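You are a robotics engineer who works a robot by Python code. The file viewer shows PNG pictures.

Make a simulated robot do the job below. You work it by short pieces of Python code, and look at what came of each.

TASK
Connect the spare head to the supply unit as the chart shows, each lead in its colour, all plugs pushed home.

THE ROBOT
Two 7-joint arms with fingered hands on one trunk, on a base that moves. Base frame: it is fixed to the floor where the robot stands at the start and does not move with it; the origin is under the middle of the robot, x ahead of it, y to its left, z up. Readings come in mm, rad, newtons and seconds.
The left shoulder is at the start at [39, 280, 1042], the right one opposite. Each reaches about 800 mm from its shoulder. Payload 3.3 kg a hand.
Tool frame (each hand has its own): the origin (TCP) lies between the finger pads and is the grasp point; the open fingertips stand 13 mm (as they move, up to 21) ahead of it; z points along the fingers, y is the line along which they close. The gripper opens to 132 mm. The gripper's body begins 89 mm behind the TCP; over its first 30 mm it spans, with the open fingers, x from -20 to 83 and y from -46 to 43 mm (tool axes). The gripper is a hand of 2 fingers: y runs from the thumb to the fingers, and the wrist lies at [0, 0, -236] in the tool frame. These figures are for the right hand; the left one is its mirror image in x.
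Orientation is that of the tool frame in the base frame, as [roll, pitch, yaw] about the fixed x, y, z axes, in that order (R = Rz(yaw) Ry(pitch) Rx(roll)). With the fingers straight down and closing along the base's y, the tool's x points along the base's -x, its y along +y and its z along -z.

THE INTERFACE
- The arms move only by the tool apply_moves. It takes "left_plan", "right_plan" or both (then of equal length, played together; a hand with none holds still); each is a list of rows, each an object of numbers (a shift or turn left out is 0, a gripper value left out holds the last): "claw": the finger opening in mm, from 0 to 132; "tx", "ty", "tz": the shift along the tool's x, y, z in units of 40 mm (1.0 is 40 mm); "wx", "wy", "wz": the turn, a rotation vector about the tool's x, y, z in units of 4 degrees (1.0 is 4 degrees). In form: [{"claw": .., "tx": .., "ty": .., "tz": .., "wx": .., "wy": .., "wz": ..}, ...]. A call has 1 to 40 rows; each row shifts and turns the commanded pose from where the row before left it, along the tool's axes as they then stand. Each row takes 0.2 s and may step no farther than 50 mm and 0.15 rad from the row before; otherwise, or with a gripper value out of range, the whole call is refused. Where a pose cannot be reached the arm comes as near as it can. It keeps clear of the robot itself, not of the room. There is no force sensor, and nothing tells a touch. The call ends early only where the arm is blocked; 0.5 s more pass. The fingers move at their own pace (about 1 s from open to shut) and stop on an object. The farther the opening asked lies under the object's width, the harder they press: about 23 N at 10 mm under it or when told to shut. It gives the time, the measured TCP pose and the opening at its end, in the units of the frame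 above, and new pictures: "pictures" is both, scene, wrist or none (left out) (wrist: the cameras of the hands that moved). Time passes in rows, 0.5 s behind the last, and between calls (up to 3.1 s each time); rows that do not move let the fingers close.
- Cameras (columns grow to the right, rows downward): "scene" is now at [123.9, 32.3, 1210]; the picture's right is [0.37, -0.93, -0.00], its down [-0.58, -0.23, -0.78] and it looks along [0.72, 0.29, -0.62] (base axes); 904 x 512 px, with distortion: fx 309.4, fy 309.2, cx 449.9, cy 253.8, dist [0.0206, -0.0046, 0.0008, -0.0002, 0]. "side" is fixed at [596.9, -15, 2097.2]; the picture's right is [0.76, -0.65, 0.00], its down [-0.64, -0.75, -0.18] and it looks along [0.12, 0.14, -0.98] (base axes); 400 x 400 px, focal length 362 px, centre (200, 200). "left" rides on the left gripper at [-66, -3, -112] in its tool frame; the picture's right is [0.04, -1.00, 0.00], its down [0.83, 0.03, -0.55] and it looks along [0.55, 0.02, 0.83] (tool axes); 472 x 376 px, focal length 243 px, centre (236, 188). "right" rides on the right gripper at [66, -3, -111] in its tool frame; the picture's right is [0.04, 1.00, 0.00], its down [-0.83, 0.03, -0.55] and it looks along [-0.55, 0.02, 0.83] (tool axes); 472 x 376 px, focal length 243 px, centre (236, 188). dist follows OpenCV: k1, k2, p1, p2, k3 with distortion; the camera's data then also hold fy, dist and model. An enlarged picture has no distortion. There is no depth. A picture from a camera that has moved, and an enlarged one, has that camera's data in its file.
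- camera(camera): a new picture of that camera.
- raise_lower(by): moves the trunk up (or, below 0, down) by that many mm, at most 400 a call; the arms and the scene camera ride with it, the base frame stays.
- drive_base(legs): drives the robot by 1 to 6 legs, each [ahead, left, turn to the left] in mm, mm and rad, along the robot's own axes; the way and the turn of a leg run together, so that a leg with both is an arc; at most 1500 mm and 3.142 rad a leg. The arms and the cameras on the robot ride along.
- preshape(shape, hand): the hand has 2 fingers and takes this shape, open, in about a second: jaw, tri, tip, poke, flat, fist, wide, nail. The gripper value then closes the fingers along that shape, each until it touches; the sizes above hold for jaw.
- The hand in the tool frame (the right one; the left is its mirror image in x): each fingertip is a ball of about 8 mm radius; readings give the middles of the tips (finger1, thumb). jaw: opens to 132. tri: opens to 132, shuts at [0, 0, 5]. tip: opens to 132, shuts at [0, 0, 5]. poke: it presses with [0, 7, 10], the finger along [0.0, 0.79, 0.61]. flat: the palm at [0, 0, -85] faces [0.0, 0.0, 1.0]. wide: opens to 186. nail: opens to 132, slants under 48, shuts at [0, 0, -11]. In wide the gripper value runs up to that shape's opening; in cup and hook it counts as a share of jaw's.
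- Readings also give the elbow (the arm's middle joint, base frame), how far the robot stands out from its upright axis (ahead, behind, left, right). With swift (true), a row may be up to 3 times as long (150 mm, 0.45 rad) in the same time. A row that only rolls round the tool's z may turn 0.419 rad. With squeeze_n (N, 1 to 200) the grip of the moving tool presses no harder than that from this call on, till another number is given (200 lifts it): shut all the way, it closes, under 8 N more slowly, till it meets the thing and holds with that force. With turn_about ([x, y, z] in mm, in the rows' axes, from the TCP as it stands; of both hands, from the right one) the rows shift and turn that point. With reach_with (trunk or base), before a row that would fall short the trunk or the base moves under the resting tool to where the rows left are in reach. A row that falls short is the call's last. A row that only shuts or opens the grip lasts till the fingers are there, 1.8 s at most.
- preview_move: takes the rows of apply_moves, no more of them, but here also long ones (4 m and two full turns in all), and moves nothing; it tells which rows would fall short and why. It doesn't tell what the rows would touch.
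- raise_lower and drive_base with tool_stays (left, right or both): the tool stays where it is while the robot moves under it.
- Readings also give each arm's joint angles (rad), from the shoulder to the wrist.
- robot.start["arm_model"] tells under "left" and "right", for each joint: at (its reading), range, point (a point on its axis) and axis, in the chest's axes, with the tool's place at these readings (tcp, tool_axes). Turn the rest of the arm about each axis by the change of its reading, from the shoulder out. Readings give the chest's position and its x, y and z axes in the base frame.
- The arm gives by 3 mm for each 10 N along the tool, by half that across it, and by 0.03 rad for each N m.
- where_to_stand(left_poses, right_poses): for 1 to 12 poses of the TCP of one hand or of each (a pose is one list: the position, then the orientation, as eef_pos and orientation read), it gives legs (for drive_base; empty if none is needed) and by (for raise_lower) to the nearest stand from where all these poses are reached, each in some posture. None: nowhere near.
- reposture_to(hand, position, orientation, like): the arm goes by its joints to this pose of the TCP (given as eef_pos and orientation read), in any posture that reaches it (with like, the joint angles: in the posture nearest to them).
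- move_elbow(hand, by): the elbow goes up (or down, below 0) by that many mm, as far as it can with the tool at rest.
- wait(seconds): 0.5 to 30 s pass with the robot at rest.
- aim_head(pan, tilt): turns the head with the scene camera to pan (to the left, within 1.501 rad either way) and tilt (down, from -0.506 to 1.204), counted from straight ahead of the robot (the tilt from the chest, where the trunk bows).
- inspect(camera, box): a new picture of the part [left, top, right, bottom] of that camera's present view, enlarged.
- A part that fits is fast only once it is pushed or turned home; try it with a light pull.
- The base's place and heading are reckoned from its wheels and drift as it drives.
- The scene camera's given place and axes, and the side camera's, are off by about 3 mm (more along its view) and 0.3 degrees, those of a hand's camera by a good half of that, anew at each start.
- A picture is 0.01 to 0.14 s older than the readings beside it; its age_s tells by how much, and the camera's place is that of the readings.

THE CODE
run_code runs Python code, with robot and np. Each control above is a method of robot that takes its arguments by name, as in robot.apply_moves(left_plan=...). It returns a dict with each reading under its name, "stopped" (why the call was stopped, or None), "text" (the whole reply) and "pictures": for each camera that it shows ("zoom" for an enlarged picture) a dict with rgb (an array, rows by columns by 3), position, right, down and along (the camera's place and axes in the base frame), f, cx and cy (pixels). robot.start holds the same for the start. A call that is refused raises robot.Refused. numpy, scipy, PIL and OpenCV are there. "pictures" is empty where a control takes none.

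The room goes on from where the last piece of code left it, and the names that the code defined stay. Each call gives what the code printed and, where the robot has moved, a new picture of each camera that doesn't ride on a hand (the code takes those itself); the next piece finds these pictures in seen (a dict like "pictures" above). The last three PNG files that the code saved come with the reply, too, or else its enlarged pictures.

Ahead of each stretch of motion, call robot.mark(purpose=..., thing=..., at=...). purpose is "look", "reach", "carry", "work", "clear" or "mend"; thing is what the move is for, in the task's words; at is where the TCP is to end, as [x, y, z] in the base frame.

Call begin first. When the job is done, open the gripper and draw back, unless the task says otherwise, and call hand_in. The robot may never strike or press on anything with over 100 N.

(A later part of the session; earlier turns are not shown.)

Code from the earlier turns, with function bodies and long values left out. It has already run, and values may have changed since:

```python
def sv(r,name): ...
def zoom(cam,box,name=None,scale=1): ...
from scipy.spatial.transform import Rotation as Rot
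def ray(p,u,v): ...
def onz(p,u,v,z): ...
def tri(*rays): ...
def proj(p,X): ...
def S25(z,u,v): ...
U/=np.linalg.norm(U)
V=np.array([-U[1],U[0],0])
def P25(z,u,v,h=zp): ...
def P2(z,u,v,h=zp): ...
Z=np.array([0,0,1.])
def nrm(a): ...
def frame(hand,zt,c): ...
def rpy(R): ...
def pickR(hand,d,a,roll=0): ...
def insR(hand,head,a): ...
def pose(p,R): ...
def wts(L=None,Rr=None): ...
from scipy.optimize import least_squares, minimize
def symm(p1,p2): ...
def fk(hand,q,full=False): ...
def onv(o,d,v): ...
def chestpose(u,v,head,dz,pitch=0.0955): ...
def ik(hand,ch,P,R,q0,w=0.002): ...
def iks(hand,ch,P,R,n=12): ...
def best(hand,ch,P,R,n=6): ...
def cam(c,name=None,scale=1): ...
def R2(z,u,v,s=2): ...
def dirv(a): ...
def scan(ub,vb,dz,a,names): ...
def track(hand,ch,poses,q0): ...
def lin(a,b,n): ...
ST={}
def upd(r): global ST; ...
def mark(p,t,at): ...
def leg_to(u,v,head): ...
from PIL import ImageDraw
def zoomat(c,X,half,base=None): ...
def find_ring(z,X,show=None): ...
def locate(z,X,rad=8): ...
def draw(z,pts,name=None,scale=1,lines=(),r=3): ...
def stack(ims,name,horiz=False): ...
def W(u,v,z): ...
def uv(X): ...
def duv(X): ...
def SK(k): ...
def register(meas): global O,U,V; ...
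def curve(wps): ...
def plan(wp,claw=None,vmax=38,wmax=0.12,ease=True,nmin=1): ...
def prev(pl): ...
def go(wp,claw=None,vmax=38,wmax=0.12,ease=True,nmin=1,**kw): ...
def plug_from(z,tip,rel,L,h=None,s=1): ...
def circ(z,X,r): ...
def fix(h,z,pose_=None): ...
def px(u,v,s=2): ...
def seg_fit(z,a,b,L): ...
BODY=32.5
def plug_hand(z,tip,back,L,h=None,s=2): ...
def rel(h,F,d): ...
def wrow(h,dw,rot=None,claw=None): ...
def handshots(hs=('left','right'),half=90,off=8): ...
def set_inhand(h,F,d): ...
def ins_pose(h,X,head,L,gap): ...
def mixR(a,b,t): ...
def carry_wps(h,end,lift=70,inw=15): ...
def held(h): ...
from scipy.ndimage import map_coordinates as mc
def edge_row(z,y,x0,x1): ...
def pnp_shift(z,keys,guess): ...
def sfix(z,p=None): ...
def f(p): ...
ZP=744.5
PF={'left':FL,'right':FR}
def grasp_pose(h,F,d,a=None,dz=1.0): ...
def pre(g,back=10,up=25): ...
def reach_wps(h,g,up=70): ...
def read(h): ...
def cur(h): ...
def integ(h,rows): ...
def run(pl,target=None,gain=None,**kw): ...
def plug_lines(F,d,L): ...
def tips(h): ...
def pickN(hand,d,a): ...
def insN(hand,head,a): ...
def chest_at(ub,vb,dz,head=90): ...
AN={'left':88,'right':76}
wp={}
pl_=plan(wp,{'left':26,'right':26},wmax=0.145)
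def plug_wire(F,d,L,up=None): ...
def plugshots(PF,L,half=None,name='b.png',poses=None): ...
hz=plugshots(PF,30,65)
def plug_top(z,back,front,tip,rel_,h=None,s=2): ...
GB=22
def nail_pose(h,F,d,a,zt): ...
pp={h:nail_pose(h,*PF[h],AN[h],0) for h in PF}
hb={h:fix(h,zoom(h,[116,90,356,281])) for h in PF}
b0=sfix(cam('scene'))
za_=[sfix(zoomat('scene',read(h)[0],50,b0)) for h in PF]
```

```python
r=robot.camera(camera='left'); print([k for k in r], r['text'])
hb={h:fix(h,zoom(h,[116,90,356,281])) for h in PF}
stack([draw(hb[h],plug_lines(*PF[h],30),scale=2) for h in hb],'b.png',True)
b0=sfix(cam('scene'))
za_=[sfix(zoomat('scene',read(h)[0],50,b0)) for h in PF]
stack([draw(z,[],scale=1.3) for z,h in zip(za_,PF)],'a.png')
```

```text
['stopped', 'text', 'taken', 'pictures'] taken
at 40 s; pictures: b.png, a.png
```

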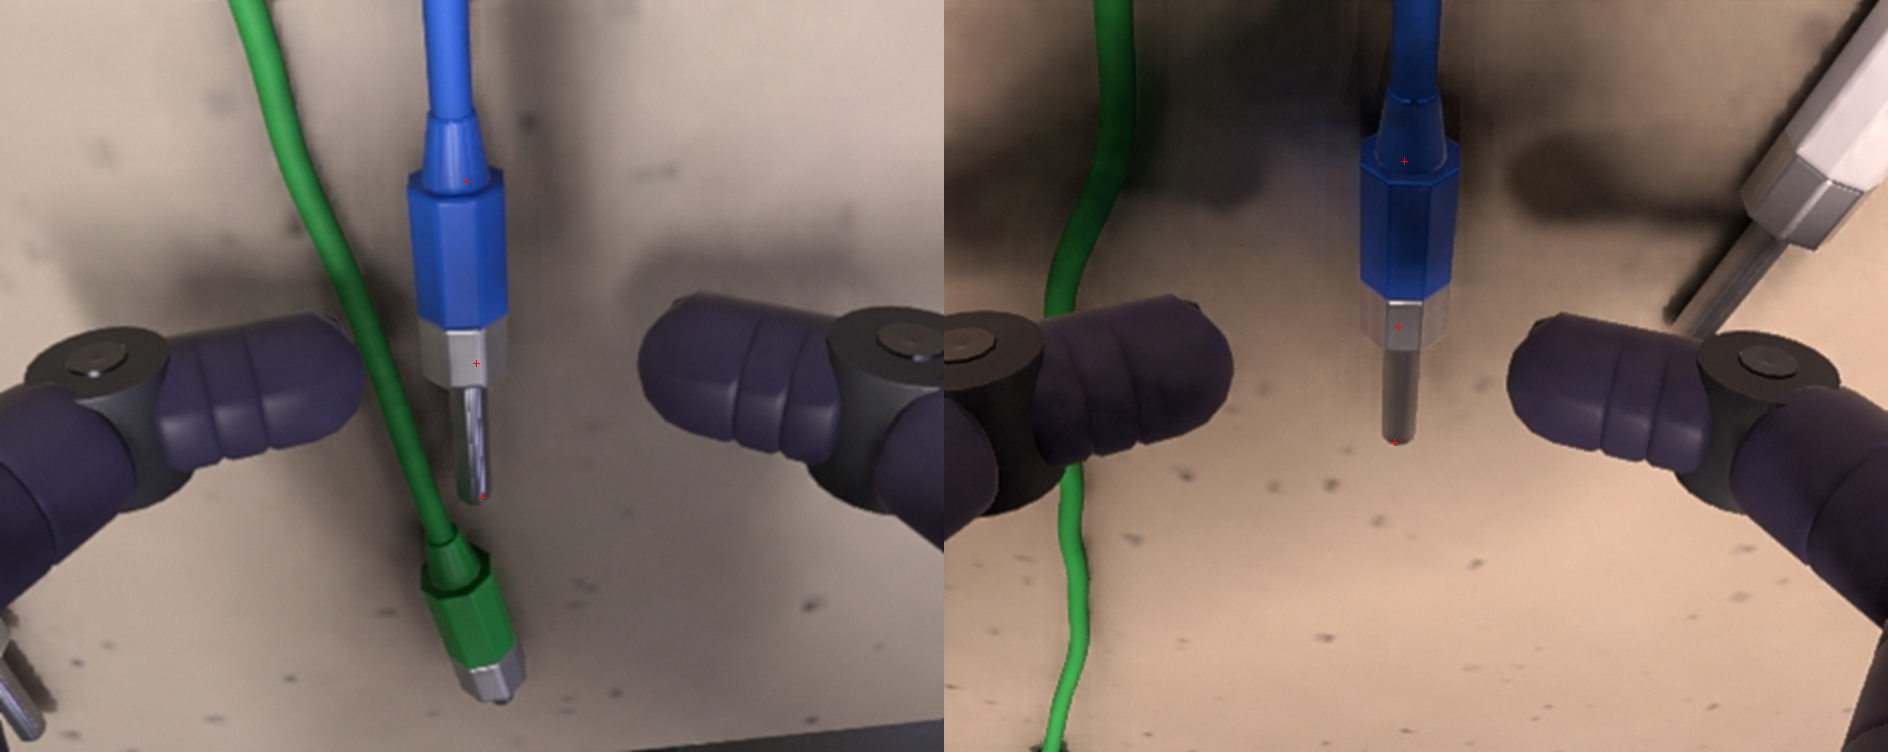

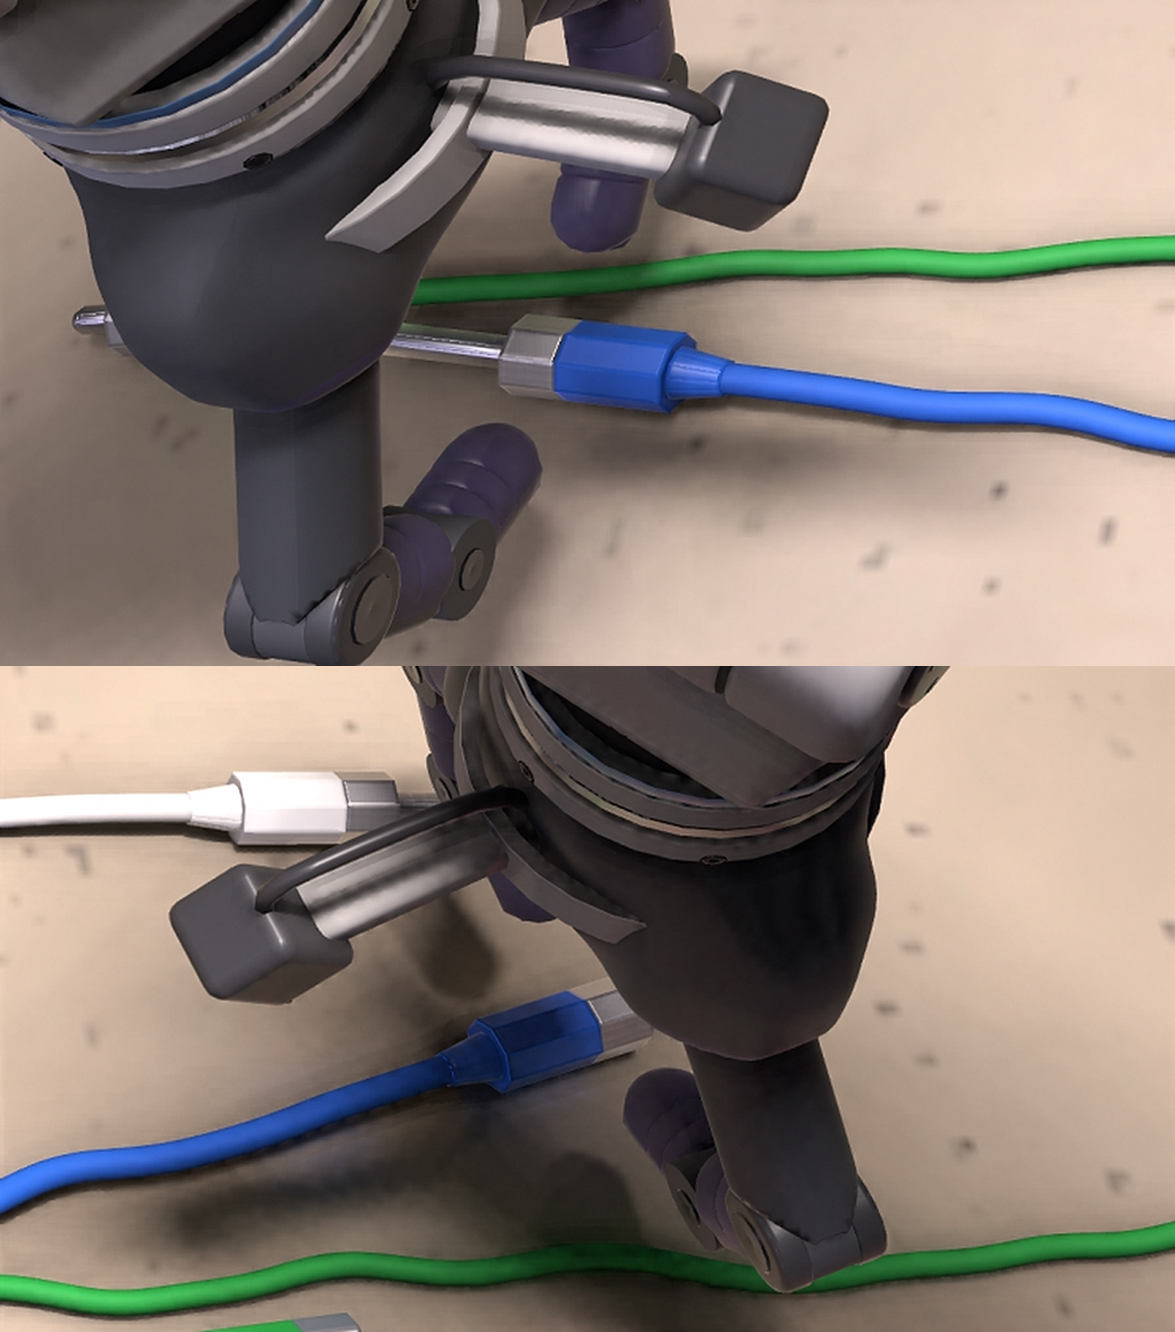

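```python
PF['left']=plug_top(hb['left'],(458,206),(468,387),(474,499),(449,115)); PF['right']=plug_top(hb['right'],(1409-944,188),(1403-944,349),(1398-944,439),(1414-944,97))
pp={h:nail_pose(h,*PF[h],AN[h],0) for h in PF}
r=go({h:[(pp[h][0]+Z*8,pp[h][1])] for h in PF},{'left':20,'right':22},nmin=4)
print({k:v for k,v in ST.items() if 'finger' in k or 'grip' in k or 'shape' in k})
hb={h:fix(h,zoom(h,[146,110,326,253])) for h in PF}
stack([draw(hb[h],plug_lines(*PF[h],30),scale=2,lines=[circ(hb[h],t,8) for t in tips(h)]) for h in hb],'b.png',True)
```

```text
body 31.6 ang 173.4 face [ -9.72 422.54 744.5 ]
body 31.0 ang 16.6 face [650.86 483.99 744.5 ]
left read [ 11.3 419.2 753.5] lag [-0.8 -1.3  1. ] rot [-0.3  0.  -0.1] grip 19.1 q [ 0.97  0.74 -1.67  1.49 -1.02 -0.42  2.13]
right read [628.4 477.6 752.4] lag [-1.3 -0.5 -0.1] rot [ 0.  -0.2 -0.1] grip 21.7 q [ 1.03  0.36 -1.7   1.12 -1.16 -0.55  2.02]
{'left_grip_width': 19.1, 'left_shape': 'nail', 'left_fingertips': [[0.0, 17.8, -11.4], [0.1, -19.3, -12.4]], 'right_grip_width': 21.7, 'right_shape': 'nail', 'right_fingertips': [[-0.2, 18.8, -11.7], [0.0, -20.7, -12.6]]}
at 42 s; pictures: scene, side, b.png
```

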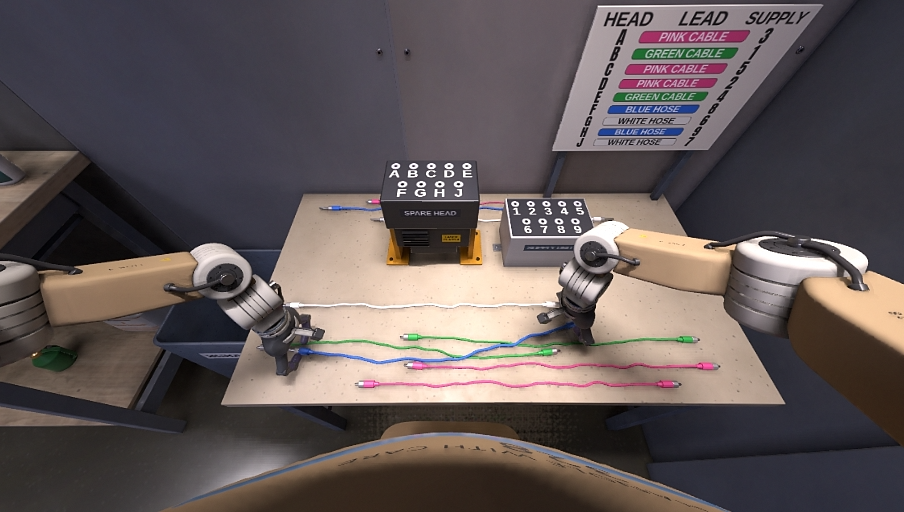

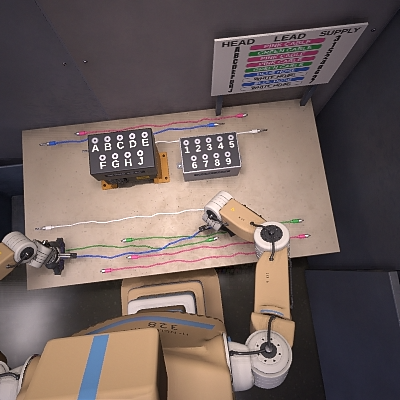

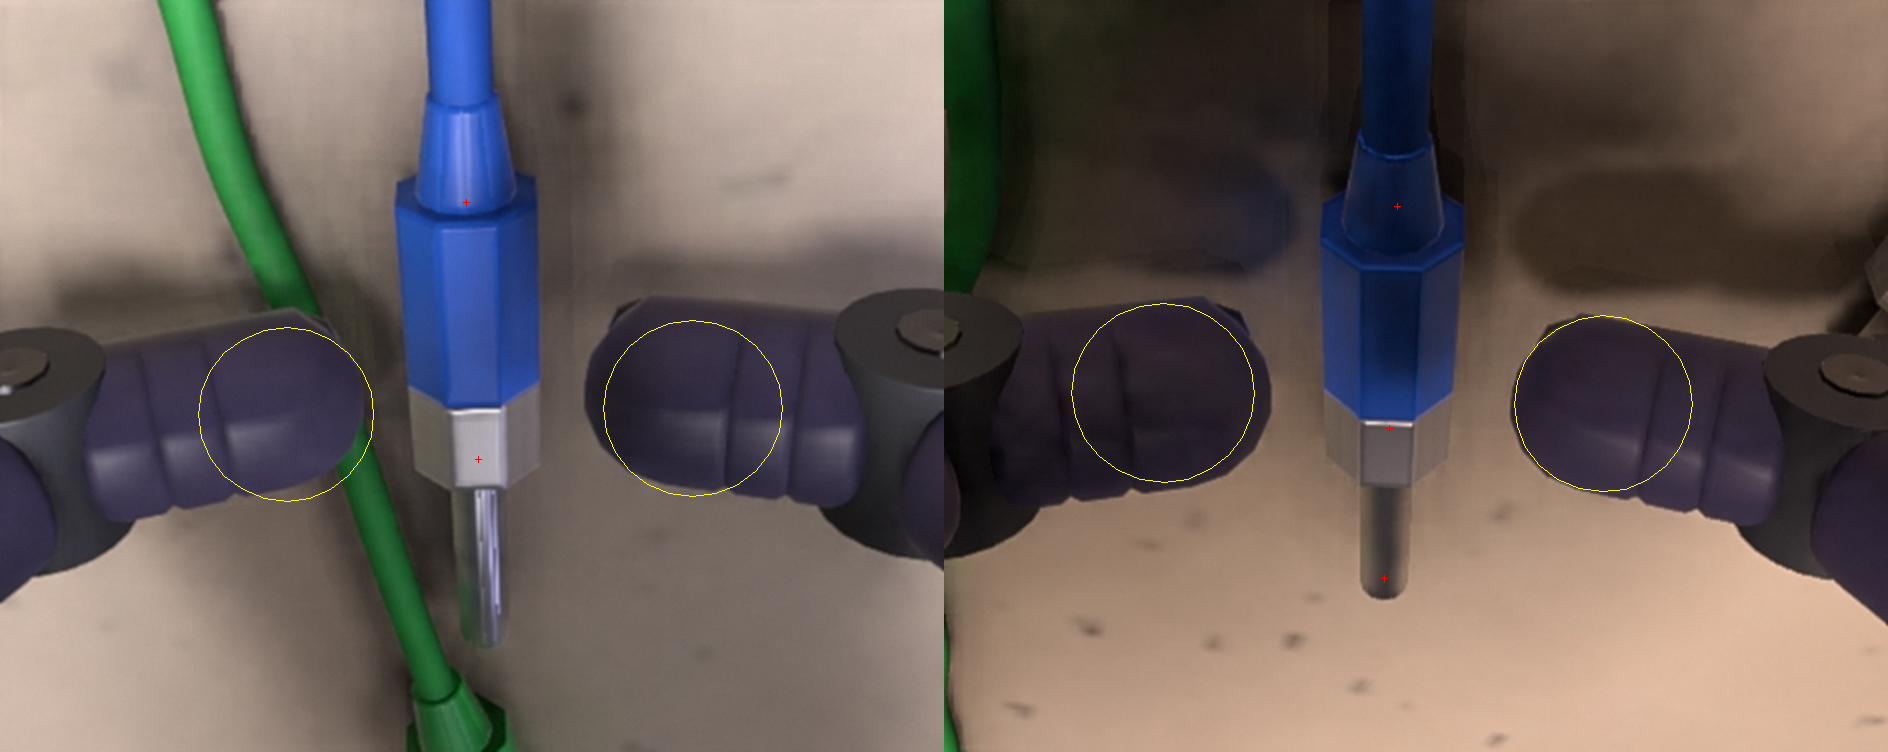

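```python
PF['right']=plug_top(hb['right'],(1390-944,268),(1387-944,486),(1384-944,594),(1395-944,148))
g=nail_pose('right',*PF['right'],AN['right'],-12); g=(g[0]+Z*2.0,g[1])
mark('mend','blue hose',g[0])
r=go({'right':[g]},vmax=8)
print(ST['right_fingertips'])
z_a=fix('right',zoom('right',[146,110,326,253]),read('right'))
r=run({'right_plan':[{'claw':0},{},{}]},squeeze_n=5)
print(ST['right_fingertips'])
z_b=fix('right',zoom('right',[146,110,326,253]),read('right'))
stack([draw(z,[],scale=2) for z in (z_a,z_b)],'b.png',True)
```

```text
body 32.6 ang 17.0 face [652.67 484.29 744.5 ]
right read [634.  479.2 738.5] lag [-0.3 -0.   3.6] rot [-0.1 -0.1 -0. ] grip 22.2 q [ 1.    0.34 -1.72  1.04 -1.09 -0.53  1.95]
[[-0.4, 18.9, -10.6], [-0.2, -19.3, -12.7]]
right read [633.5 478.6 737.3] lag [-0.8 -0.6  2.4] rot [-0.1 -0.1 -0. ] grip 13.7 q [ 1.    0.34 -1.72  1.04 -1.09 -0.53  1.95]
[[0.3, 13.2, -11.6], [-0.1, -14.2, -12.7]]
at 44 s; pictures: scene, side, b.png
```

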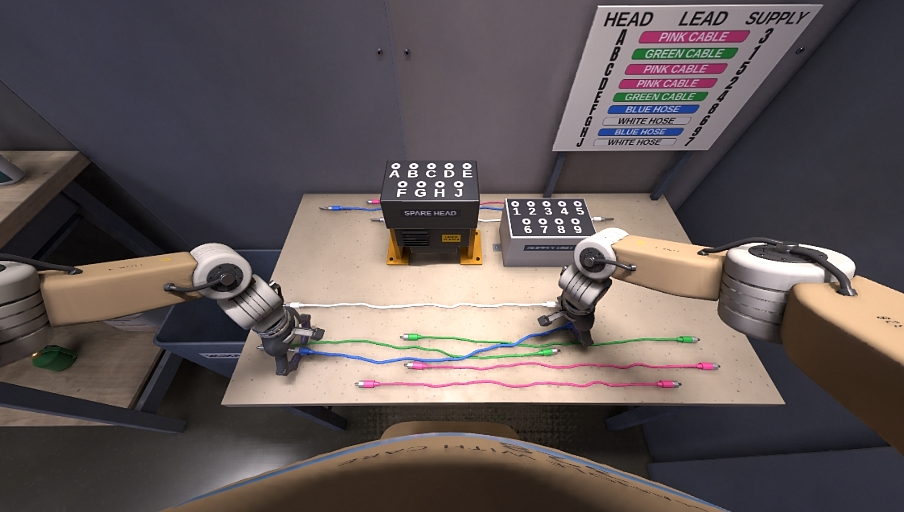

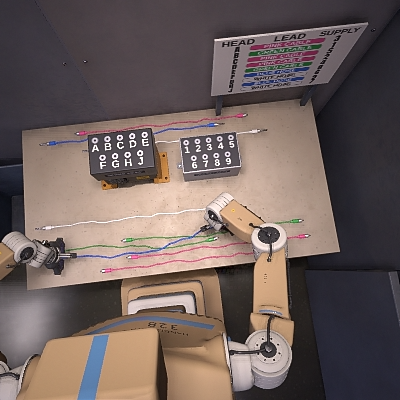

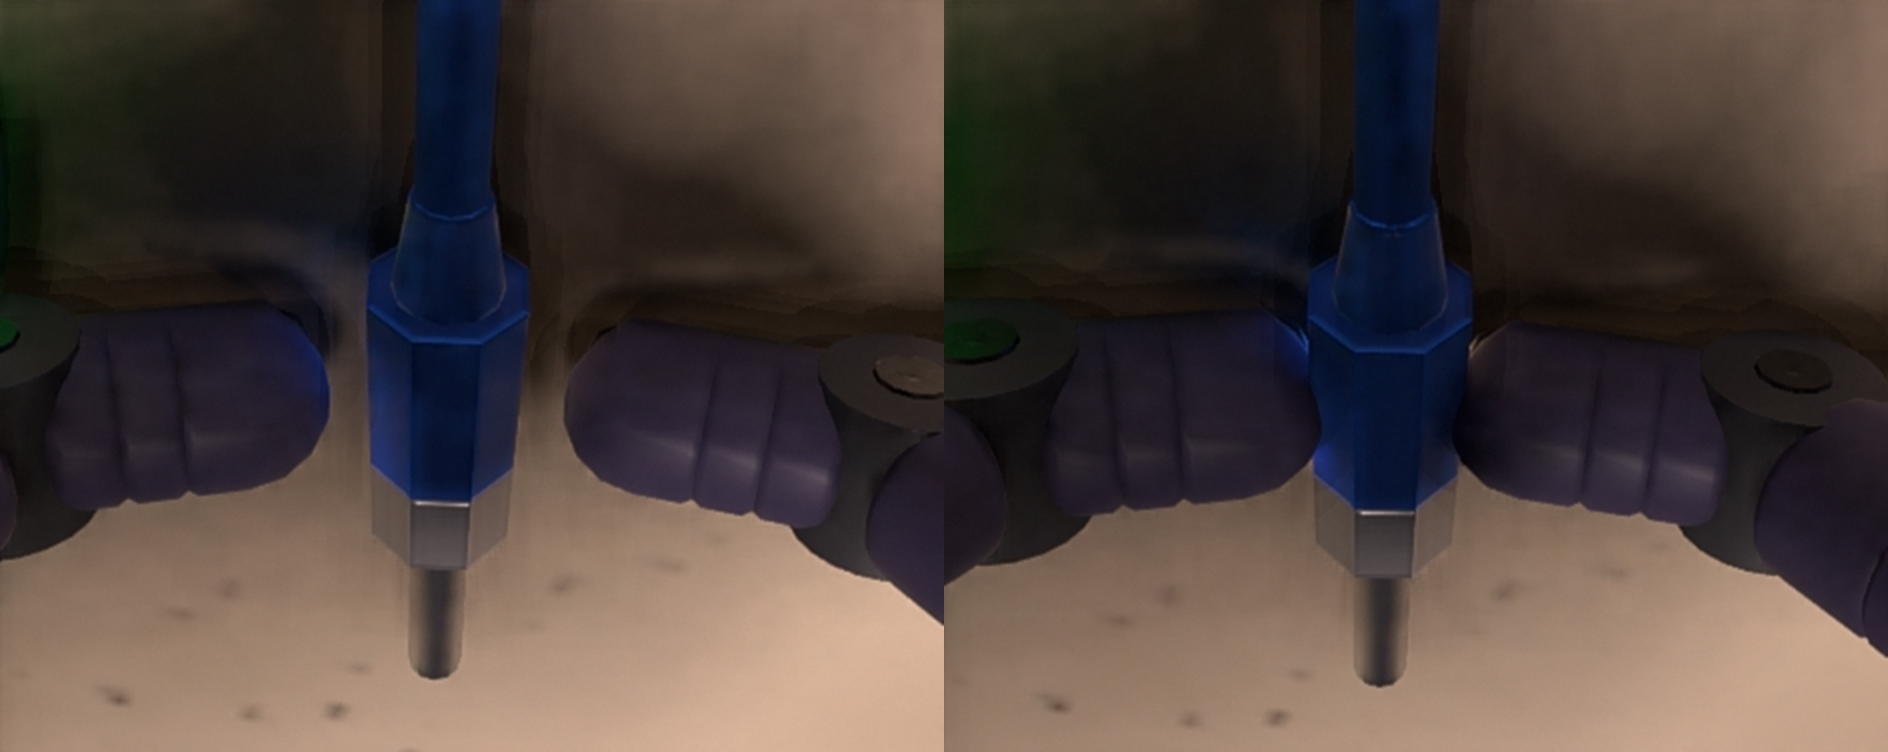

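```python
mark('carry','blue hose',cur('right')[0]+Z*26+PF['right'][1]*50)
d=PF['right'][1]
rows=[wrow('right',Z*6),wrow('right',Z*8),wrow('right',Z*8+d*6),wrow('right',Z*4+d*14),wrow('right',d*18),wrow('right',d*12)]
r=run({'right_plan':rows},gain=0.5)
print(ST['right_fingertips'])
z_c=fix('right',zoom('right',[146,110,326,253]))
z_d=fix('left',cam('left'))
stack([draw(z,[],scale=2) for z in (z_c,z_d)],'b.png',True)
```

```text
right read [679.9 493.8 761.1] lag [-2.1 -0.   0.2] rot [-0.1 -0.1 -0. ] grip 11.5 q [ 1.05  0.47 -1.69  1.1  -1.11 -0.49  1.88]
[[-0.3, 13.7, -10.4], [0.1, -13.9, -11.9]]
at 46 s; pictures: scene, side, b.png
```

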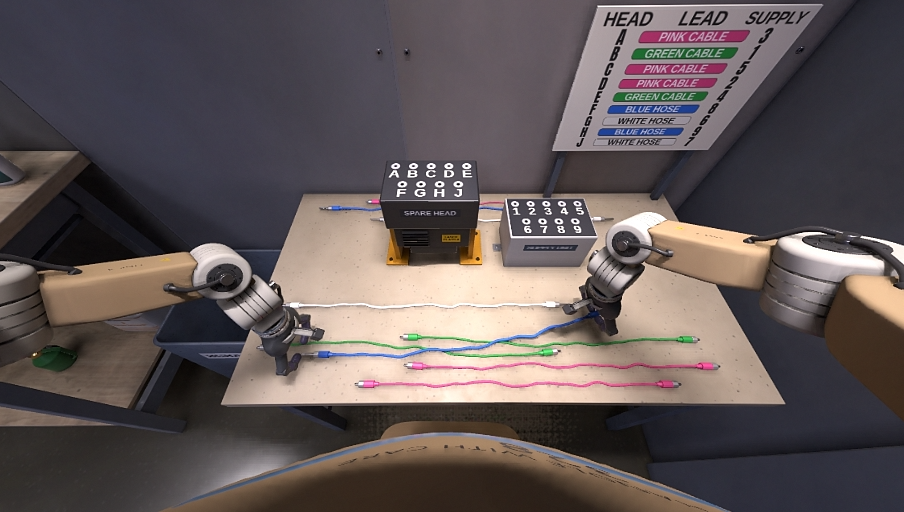

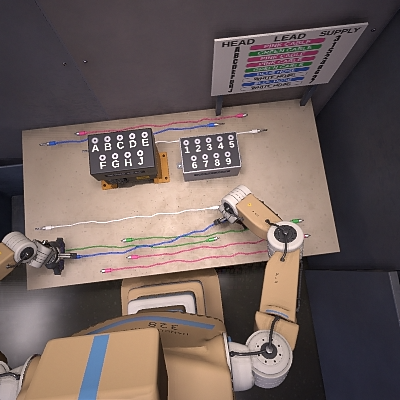

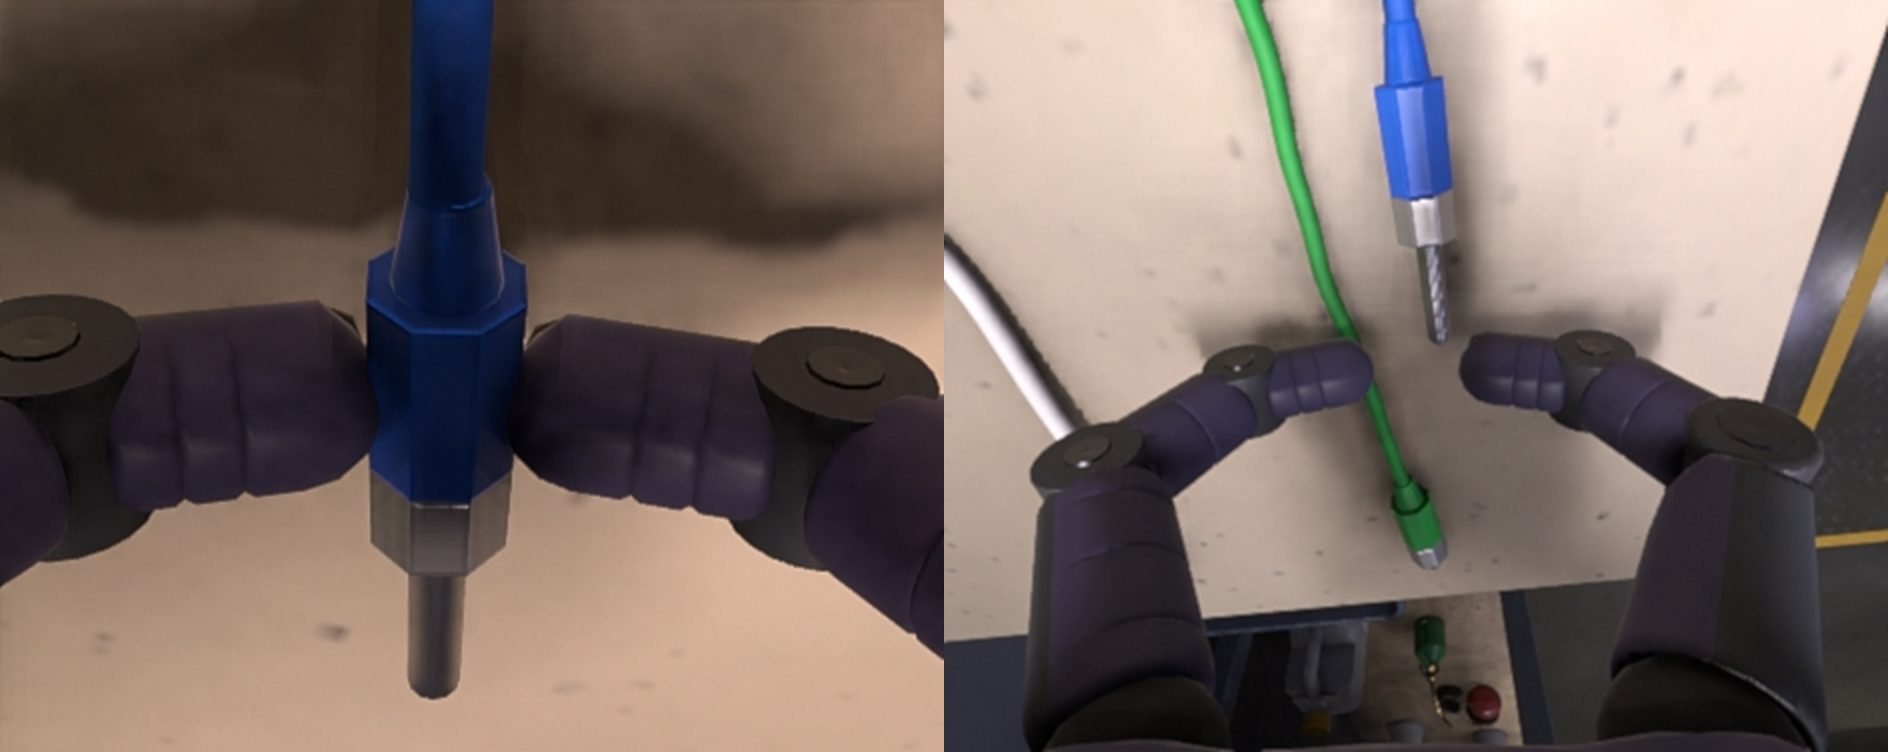

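```python
PF['left']=plug_top(z_d,(1410-944,87),(1431-944,246),(1439-944,341),(1402-944,20))
AN['left']=76
g=nail_pose('left',*PF['left'],AN['left'],-12); g=(g[0]+Z*2.5,g[1])
mark('reach','blue hose',g[0])
r=go({'left':[(g[0]+Z*19,mixR(cur('left')[1],g[1],.9)),(g[0]+Z*10,g[1])]},{'left':23},vmax=20)
hz=plugshots({'left':PF['left']},30,90)
```

```text
body 32.0 ang 178.2 face [ 37.95 412.63 744.5 ]
left read [ 57.6 412.2 745.1] lag [ 0.5 -0.3 -0.3] rot [-0.3  0.3  0. ] grip 22.5 q [ 0.96  0.43 -1.72  1.37 -1.26 -0.61  2.53]
at 47 s; pictures: scene, side, b.png
```

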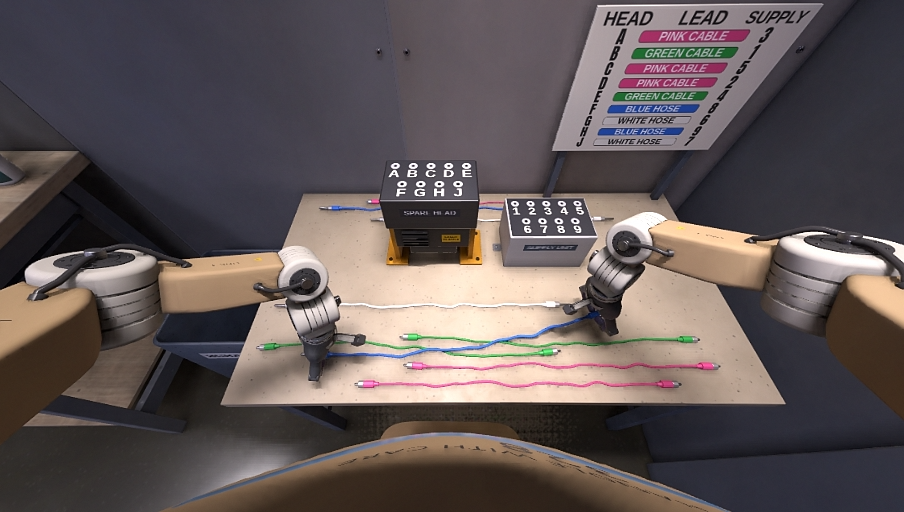

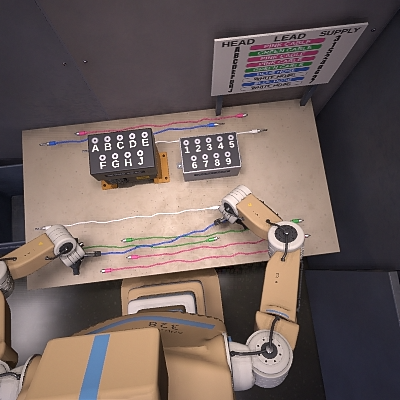

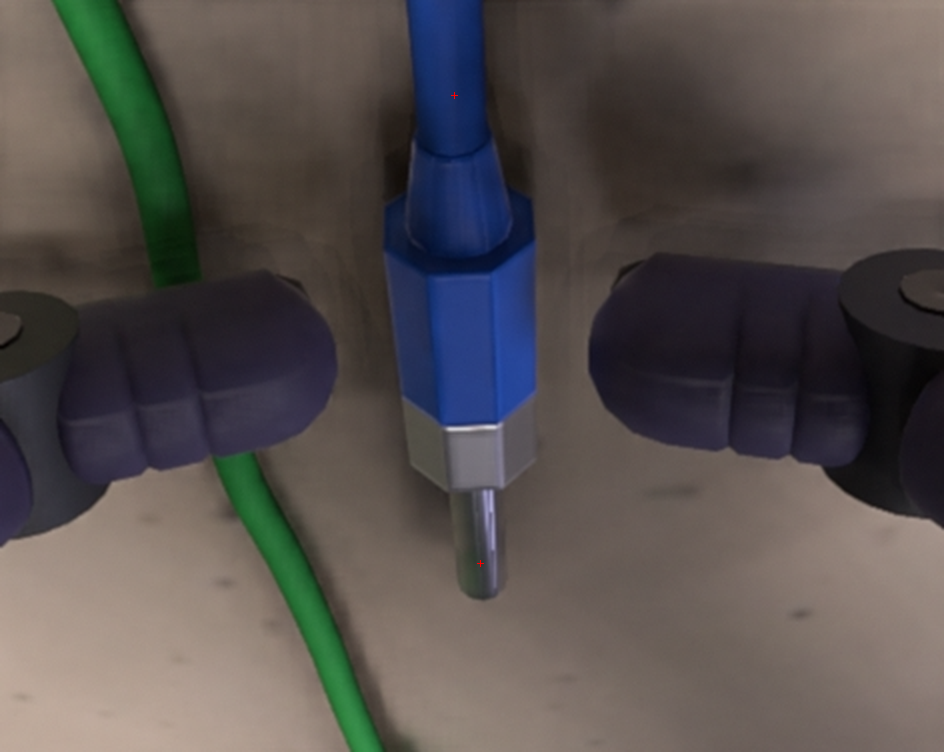

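```python
from scipy.ndimage import gaussian_filter
DIM=dict(R=7.0,B=32.0,C=10.6,rp=2.9,r1=4.9,r2=3.6,RL=10.0)
def model_pts(F,d,n,L,C,D=DIM,hide=None):
    """visible edge samples (point,tangent) of the plug seen from C; n = normal of one flat"""
    y=np.cross(n,d); Rc=D['R']/np.cos(np.pi/8); P=[];T=[];tag=[]
    ang=np.pi/8+np.arange(8)*np.pi/4
    ver=[(n*np.cos(t)+y*np.sin(t))*Rc for t in ang]; fn=[n*np.cos(t+np.pi/8)+y*np.sin(t+np.pi/8) for t in ang]
    vis=[(C-(F-d*16+fn[i]*D['R']))@fn[i]>0 for i in range(8)]
    back=(C-(F-d*D['B']))@d<0; front=(C-F)@d>0
    def add(p,t,g): P.append(p);T.append(t);tag.append(g)
    for i in range(8):
        a,b=ver[i],ver[(i+1)%8]; t=nrm(b-a)
        for s in (.25,.5,.75):
            e=a+(b-a)*s
            if vis[i] and abs(nrm(C-F)@fn[i])>.2:
                add(F+e,t,'f'); add(F+e-d*D['C'],t,'c'); add(F+e-d*D['B'],t,'b')
        if vis[i]!=vis[i-1]:
            for s in np.arange(1.5,D['B']-1,1.5):
                if hide is None or not hide[0]<s<hide[1]: add(F+a-d*s,d,'s')
    w=nrm(np.cross(d,C-F)); m=np.cross(w,d); ca=nrm(C-F)@d; sa=np.sqrt(1-ca*ca)
    s0=1+max(0,-ca)/sa*7.2
    for s in np.arange(s0,L-3,1.2):
        for sg in (1,-1): add(F+d*s+w*sg*D['rp'],d,'p')
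    # pin's end: silhouette of a chamfered tip
    k=nrm(np.cross(nrm(C-F-d*L),w)); k*=np.sign(k@d)
    prof=[(L,1.5),(L-1.0,2.4),(L-2.4,D['rp'])]
    cand=np.array([F+d*s+r*(w*np.cos(t)+m*np.sin(t)) for s,r in prof for t in np.linspace(0,2*np.pi,24,endpoint=False)])
    if L>s0:
      for t in np.radians([-50,-35,-20,-8,0,8,20,35,50]):
        o=k*np.cos(t)+w*np.sin(t); add(cand[np.argmax(cand@o)],w*np.cos(t)-k*np.sin(t),'t')
    s1=2+max(0,ca)/sa*7.2 if not back else 4.5
    for s in np.arange(s1,D['RL']-.5,1.2):
        for sg in (1,-1): add(F-d*(D['B']+s)+w*sg*(D['r1']+(D['r2']-D['r1'])*s/D['RL']),d,'r')
    return np.array(P),np.array(T),tag
def projN(z,Q):
    q=Q-z['position']; dd=q@z['along']; return np.c_[z['cx']+z['f']*(q@z['right'])/dd,z['cy']+z['f']*(q@z['down'])/dd]
def fit_plug(zs,F,d,n,L,sig=(4,4,4,6,6,10),hide=None,R0=3.5,axes=None,verbose=True,masks=None):
    """sig: prior sd (along d, along y, along n in mm; tilt about y, about n, roll in deg)"""
    n=nrm(n-d*(n@d)); y=np.cross(n,d); Bm=np.column_stack([d,y,n]); piv=F-d*20
    def pose_(p):
        Rm=Rot.from_rotvec(np.radians(y*p[3]+n*p[4]+d*p[5])).as_matrix(); return piv+Bm@p[:3]+Rm@(F-piv),Rm@d,Rm@n,Rm
    p=np.zeros(6); imgs=[np.sqrt(np.array(z['rgb']).astype(np.float32)+4) for z in zs]
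    imgs=[np.stack([gaussian_filter(im[...,c],.8) for c in range(3)]) for im in imgs]
    for Rmm in (R0,R0*.7,1.6,1.1,.7,.5):
        Fc,dc,nc,Rm=pose_(p); data=[]
        for j,(z,im) in enumerate(zip(zs,imgs)):
            P,T,tag=model_pts(Fc,dc,nc,L,z['position'],hide=hide); x=projN(z,P); t=projN(z,P+T*.5)-x; t/=np.linalg.norm(t,axis=1)[:,None]+1e-9; nn=np.c_[-t[:,1],t[:,0]]
            ppm=z['f']/((Fc-z['position'])@z['along']); Rp=max(2.5,Rmm*ppm); ss=np.arange(-Rp,Rp+.01,.25)
            g=0
            for o in (-.3*ppm,0,.3*ppm):
                X=x[:,None,:]+t[:,None,:]*o+nn[:,None,:]*ss[None,:,None]
                g=g+np.stack([mc(im[c],[X[...,1]+nn[:,1:2]*.7,X[...,0]+nn[:,0:1]*.7],order=1,mode='nearest')-mc(im[c],[X[...,1]-nn[:,1:2]*.7,X[...,0]-nn[:,0:1]*.7],order=1,mode='nearest') for c in range(3)])
            g=np.linalg.norm(g,axis=0)/3; gw=np.minimum(g,g*0.25+1.0)*np.exp(-.5*(ss/Rp)**2); i=gw.argmax(1); st=g[np.arange(len(i)),i]
            H_,W_=im.shape[1:]; ok=(st>.15)&(x[:,0]>2)&(x[:,0]<W_-3)&(x[:,1]>2)&(x[:,1]<H_-3)&(i>0)&(i<len(ss)-1)
            if masks and masks[j] is not None: ok&=np.array([g_ in masks[j] for g_ in tag])
            Pl=(P-Fc)@Rm
            data.append((z,Pl[ok],(x+nn*ss[i][:,None])[ok],nn[ok],np.minimum(1,st[ok]/.6),ppm))
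        def f(p):
            Fc,dc,nc,Rm=pose_(p); r=[]
            for z,Pl,x,nn,w,ppm in data: r.append(w*((projN(z,Fc+Pl@Rm.T)-x)*nn).sum(1)/max(1.0,ppm*Rmm*.22))
            r=np.concatenate(r); r=np.sign(r)*np.sqrt(np.log1p(r*r))
            return np.r_[r,p/np.array(sig)*1.5]
        s=least_squares(f,p); p=s.x
    Fc,dc,nc,Rm=pose_(p)
    if verbose: print('fit dp',p.round(1),'n',[len(x[1]) for x in data],'rms %.2f'%np.sqrt(np.mean(s.fun**2)))
    return Fc,dc,nc
def overlay(z,fit,L,scale=2,pts=(),hide=None):
    im=draw(z,list(pts),scale=scale); dr=ImageDraw.Draw(im)
    P,T,tag=model_pts(*fit,L,z['position'],hide=hide)
    for x,y in (projN(z,P)+.5)*scale-.5: dr.ellipse([x-1,y-1,x+1,y+1],fill=(255,255,0))
    return im
Fi,di=plug_top(hz['left'],(462,277),(476,488),(482,594),(451,145),h=746)
fl=fit_plug([hz['left']],Fi,di,Z,30,sig=(4,4,4,.3,6,3)); print(uv(fl[0]),duv(fl[1]))
Fi,di=plug_top(z_a,(449,343),(439,568),(434,672),(453,205))
fa=fit_plug([z_a],Fi,di,Z,30,sig=(4,4,4,.3,6,3)); print(uv(fa[0]),duv(fa[1]))
Pa,Ra=z_a['position'],np.column_stack([z_a['right'],z_a['down'],z_a['along']]); Pc,Rc=z_c['position'],np.column_stack([z_c['right'],z_c['down'],z_c['along']])
T_=Rc@Ra.T
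fc=fit_plug([z_c],Pc+T_@(fa[0]-Pa),T_@fa[1],T_@fa[2],30,sig=(3,3,3,10,6,5),hide=(12,28)); print(uv(fc[0]),duv(fc[1]))
stack([overlay(hz['left'],fl,30).crop((250,0,700,752)),overlay(z_a,fa,30).crop((250,0,700,752)),overlay(z_c,fc,30).crop((250,0,700,752))],'b.png',True)
```

```text
body 31.5 ang 178.5 face [ 34.73 412.56 746.  ]
fit dp [-0.7 -0.4  0.4 -0.1 -0.5 -1.8] n [116] rms 0.55
[ 35.48 413.1  746.4 ] [-1.    0.03  0.  ]
body 32.7 ang 16.7 face [653.28 484.34 744.5 ]
fit dp [-1.7 -0.2  1.2 -0.3  0.1 -0.5] n [116] rms 0.55
[651.68 483.66 745.76] [0.96 0.29 0.  ]
fit dp [ 0.9 -0.  -0.7 -3.9 -0.   1. ] n [96] rms 0.45
[699.57 498.45 768.89] [0.95 0.29 0.07]
at 47 s; pictures: b.png
```

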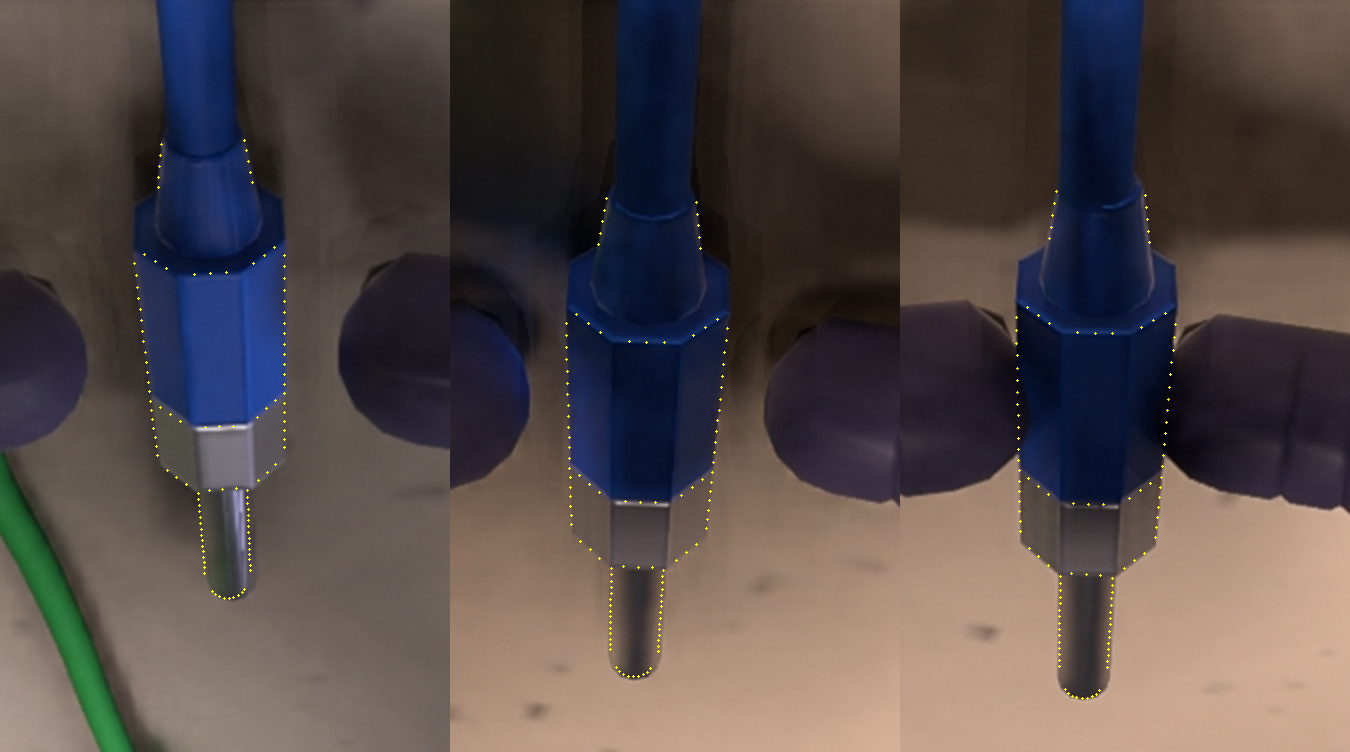

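```python
DIM.update(rp=3.05,C=11.0,r1=5.2,r2=3.8)
IH={}
def set_inhand(h,fit,ps=None):
    P,R=cur(h) if ps is None else ps; IH[h]=(R.T@(fit[0]-P),R.T@fit[1],R.T@fit[2])
    F,d,n=IH[h]; c=np.array([0,0,-12.]); sx=1 if h=='left' else -1
    print(h,'in hand: face',F.round(1),'a %.1f yaw %.1f | grip %.1f behind face, e %.1f'%(np.degrees(np.arctan2(d[0]*sx,d[2])),np.degrees(np.arcsin(d[1])),(F-c)@d,(c-F)@n))
def held(h,ps=None):
    P,R=cur(h) if ps is None else ps; return P+R@IH[h][0],R@IH[h][1],R@IH[h][2]
set_inhand('right',fc)
g=nail_pose('left',fl[0],fl[1],76,-12); g=(g[0]+Z*1.0,g[1])
r=go({'left':[g]},vmax=6)
set_inhand('left',fl,read('left'))
r=run({'left_plan':[{'claw':0},{}]},squeeze_n=5)
mark('carry','blue hose',cur('left')[0]+Z*24)
r=run({'left_plan':[wrow('left',Z*6),wrow('left',Z*8),wrow('left',Z*8+U*3)]},gain=0.3)
def look_held(hs,L,half=85,name='b.png',sig=(3,3,3,10,6,8),gb=22):
    out={}; ims=[]
    for h in hs:
        F,d,n=held(h); z=fix(h,zoomat(h,F+d*(L-42)/2,half,fix(h,cam(h))))
        ft=fit_plug([z],F,d,n,L,sig=sig,hide=(gb-10,gb+7)); set_inhand(h,ft); out[h]=z
        ims.append(overlay(z,ft,L,hide=(gb-10,gb+7)).crop((150,0,800,752)))
    stack(ims,name,True); return out
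hz=look_held(('left','right'),30)
```

```text
right in hand: face [-20.5  -1.   -3. ] a 80.2 yaw -0.2 | grip 21.7 behind face, e 5.3
left read [ 56.7 414.4 737.5] lag [2.1 1.4 1.8] rot [-0.1  0.3  0.2] grip 23.1 q [ 0.95  0.43 -1.73  1.34 -1.23 -0.61  2.49]
left in hand: face [22.7 -1.9 -3.4] a 75.8 yaw 0.2 | grip 24.1 behind face, e 2.7
left read [ 56.1 413.5 737.2] lag [1.5 0.6 1.5] rot [0.2 0.2 0.2] grip 13.3 q [ 0.95  0.43 -1.73  1.34 -1.23 -0.61  2.49]
left read [ 58.1 413.9 757.2] lag [ 0.5  1.  -0.5] rot [-0.2  0.2  0.2] grip 12.2 q [ 0.98  0.44 -1.7   1.41 -1.31 -0.61  2.56]
fit dp [-0.4 -1.8 -1.3 -4.7 -0.8  2.6] n [94] rms 0.49
left in hand: face [22.3  0.2 -3.9] a 80.5 yaw 0.9 | grip 23.3 behind face, e 4.3
fit dp [ 0.4 -0.1 -0.3 -0.9  0.2 -1.3] n [96] rms 0.37
right in hand: face [-20.8  -1.   -3. ] a 81.0 yaw -0.0 | grip 22.0 behind face, e 5.7
at 50 s; pictures: scene, side, b.png
```

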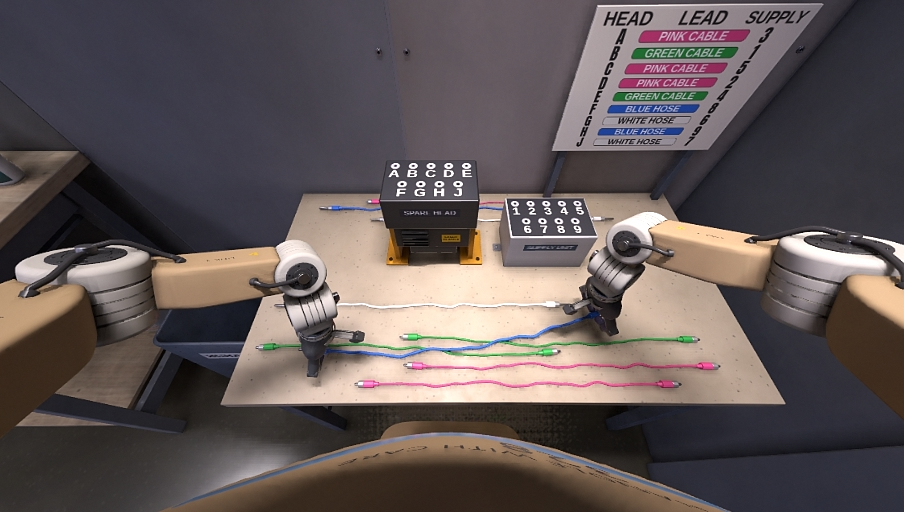

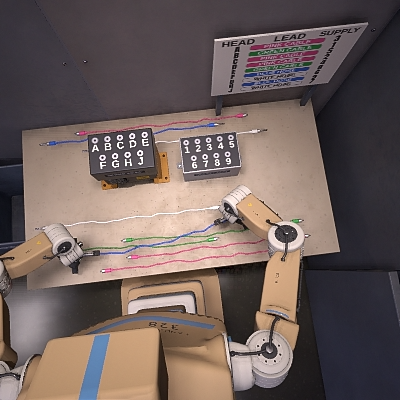

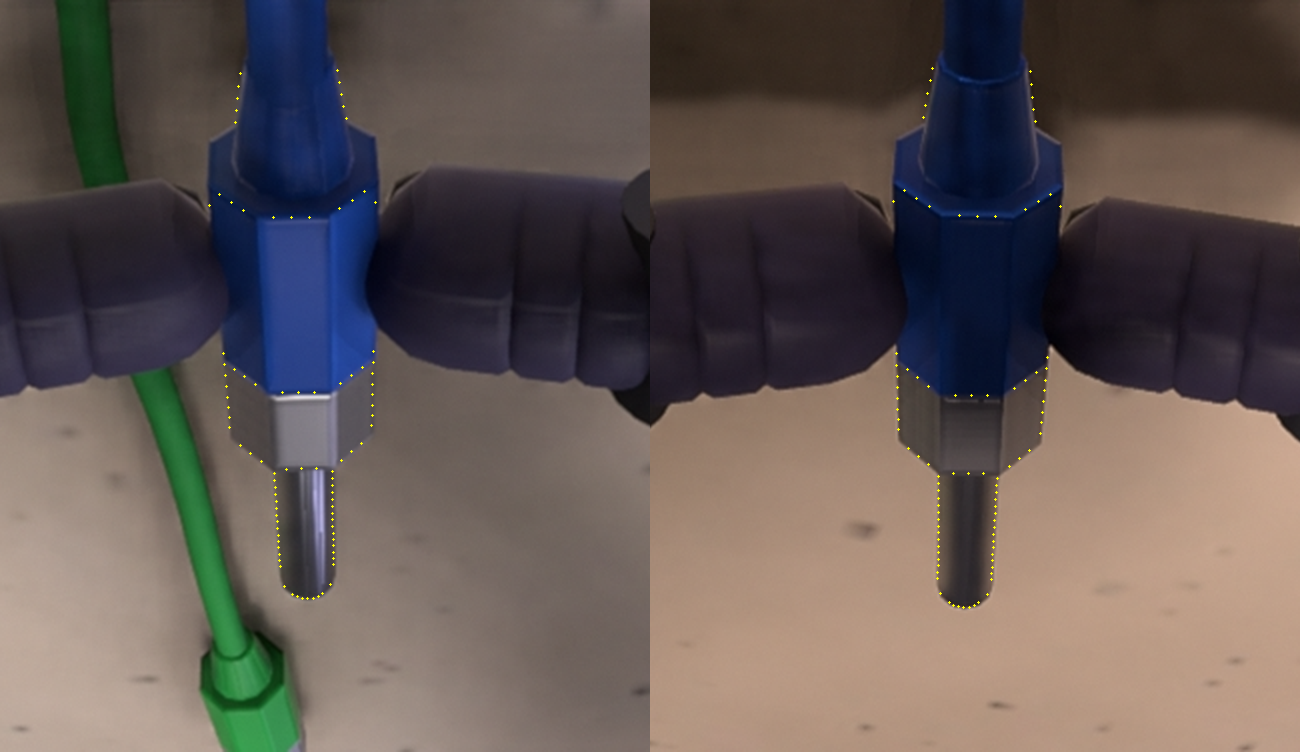

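```python
r=run({'left_plan':[{'claw':0},{},{}],'right_plan':[{'claw':0},{},{}]},squeeze_n=14)
print(ST['left_fingertips'],ST['right_fingertips'])
hz=look_held(('left','right'),30)
```

```text
left read [ 60.2 413.2 757.8] lag [ 2.4 -0.1  0.2] rot [-0.1  0.1  0.2] grip 10.4 q [ 0.98  0.44 -1.7   1.42 -1.32 -0.61  2.57]
right read [681.3 492.6 760.7] lag [ 0.3 -1.2 -0.3] rot [-0.1 -0.  -0. ] grip 11.0 q [ 1.06  0.47 -1.68  1.11 -1.12 -0.49  1.88]
[[0.6, 12.7, -11.4], [-0.3, -13.8, -12.7]] [[-0.1, 11.8, -11.3], [0.1, -13.9, -11.9]]
fit dp [-0.3  0.3  0.2 -0.   0.3  0.7] n [94] rms 0.47
left in hand: face [22.  -0.2 -4.2] a 80.6 yaw 0.6 | grip 23.0 behind face, e 4.1
fit dp [ 0.1  0.1  0.1 -0.2 -0.1 -0.4] n [96] rms 0.34
right in hand: face [-20.9  -0.9  -3.1] a 81.2 yaw -0.1 | grip 22.0 behind face, e 5.6
at 51 s; pictures: scene, side, b.png
```

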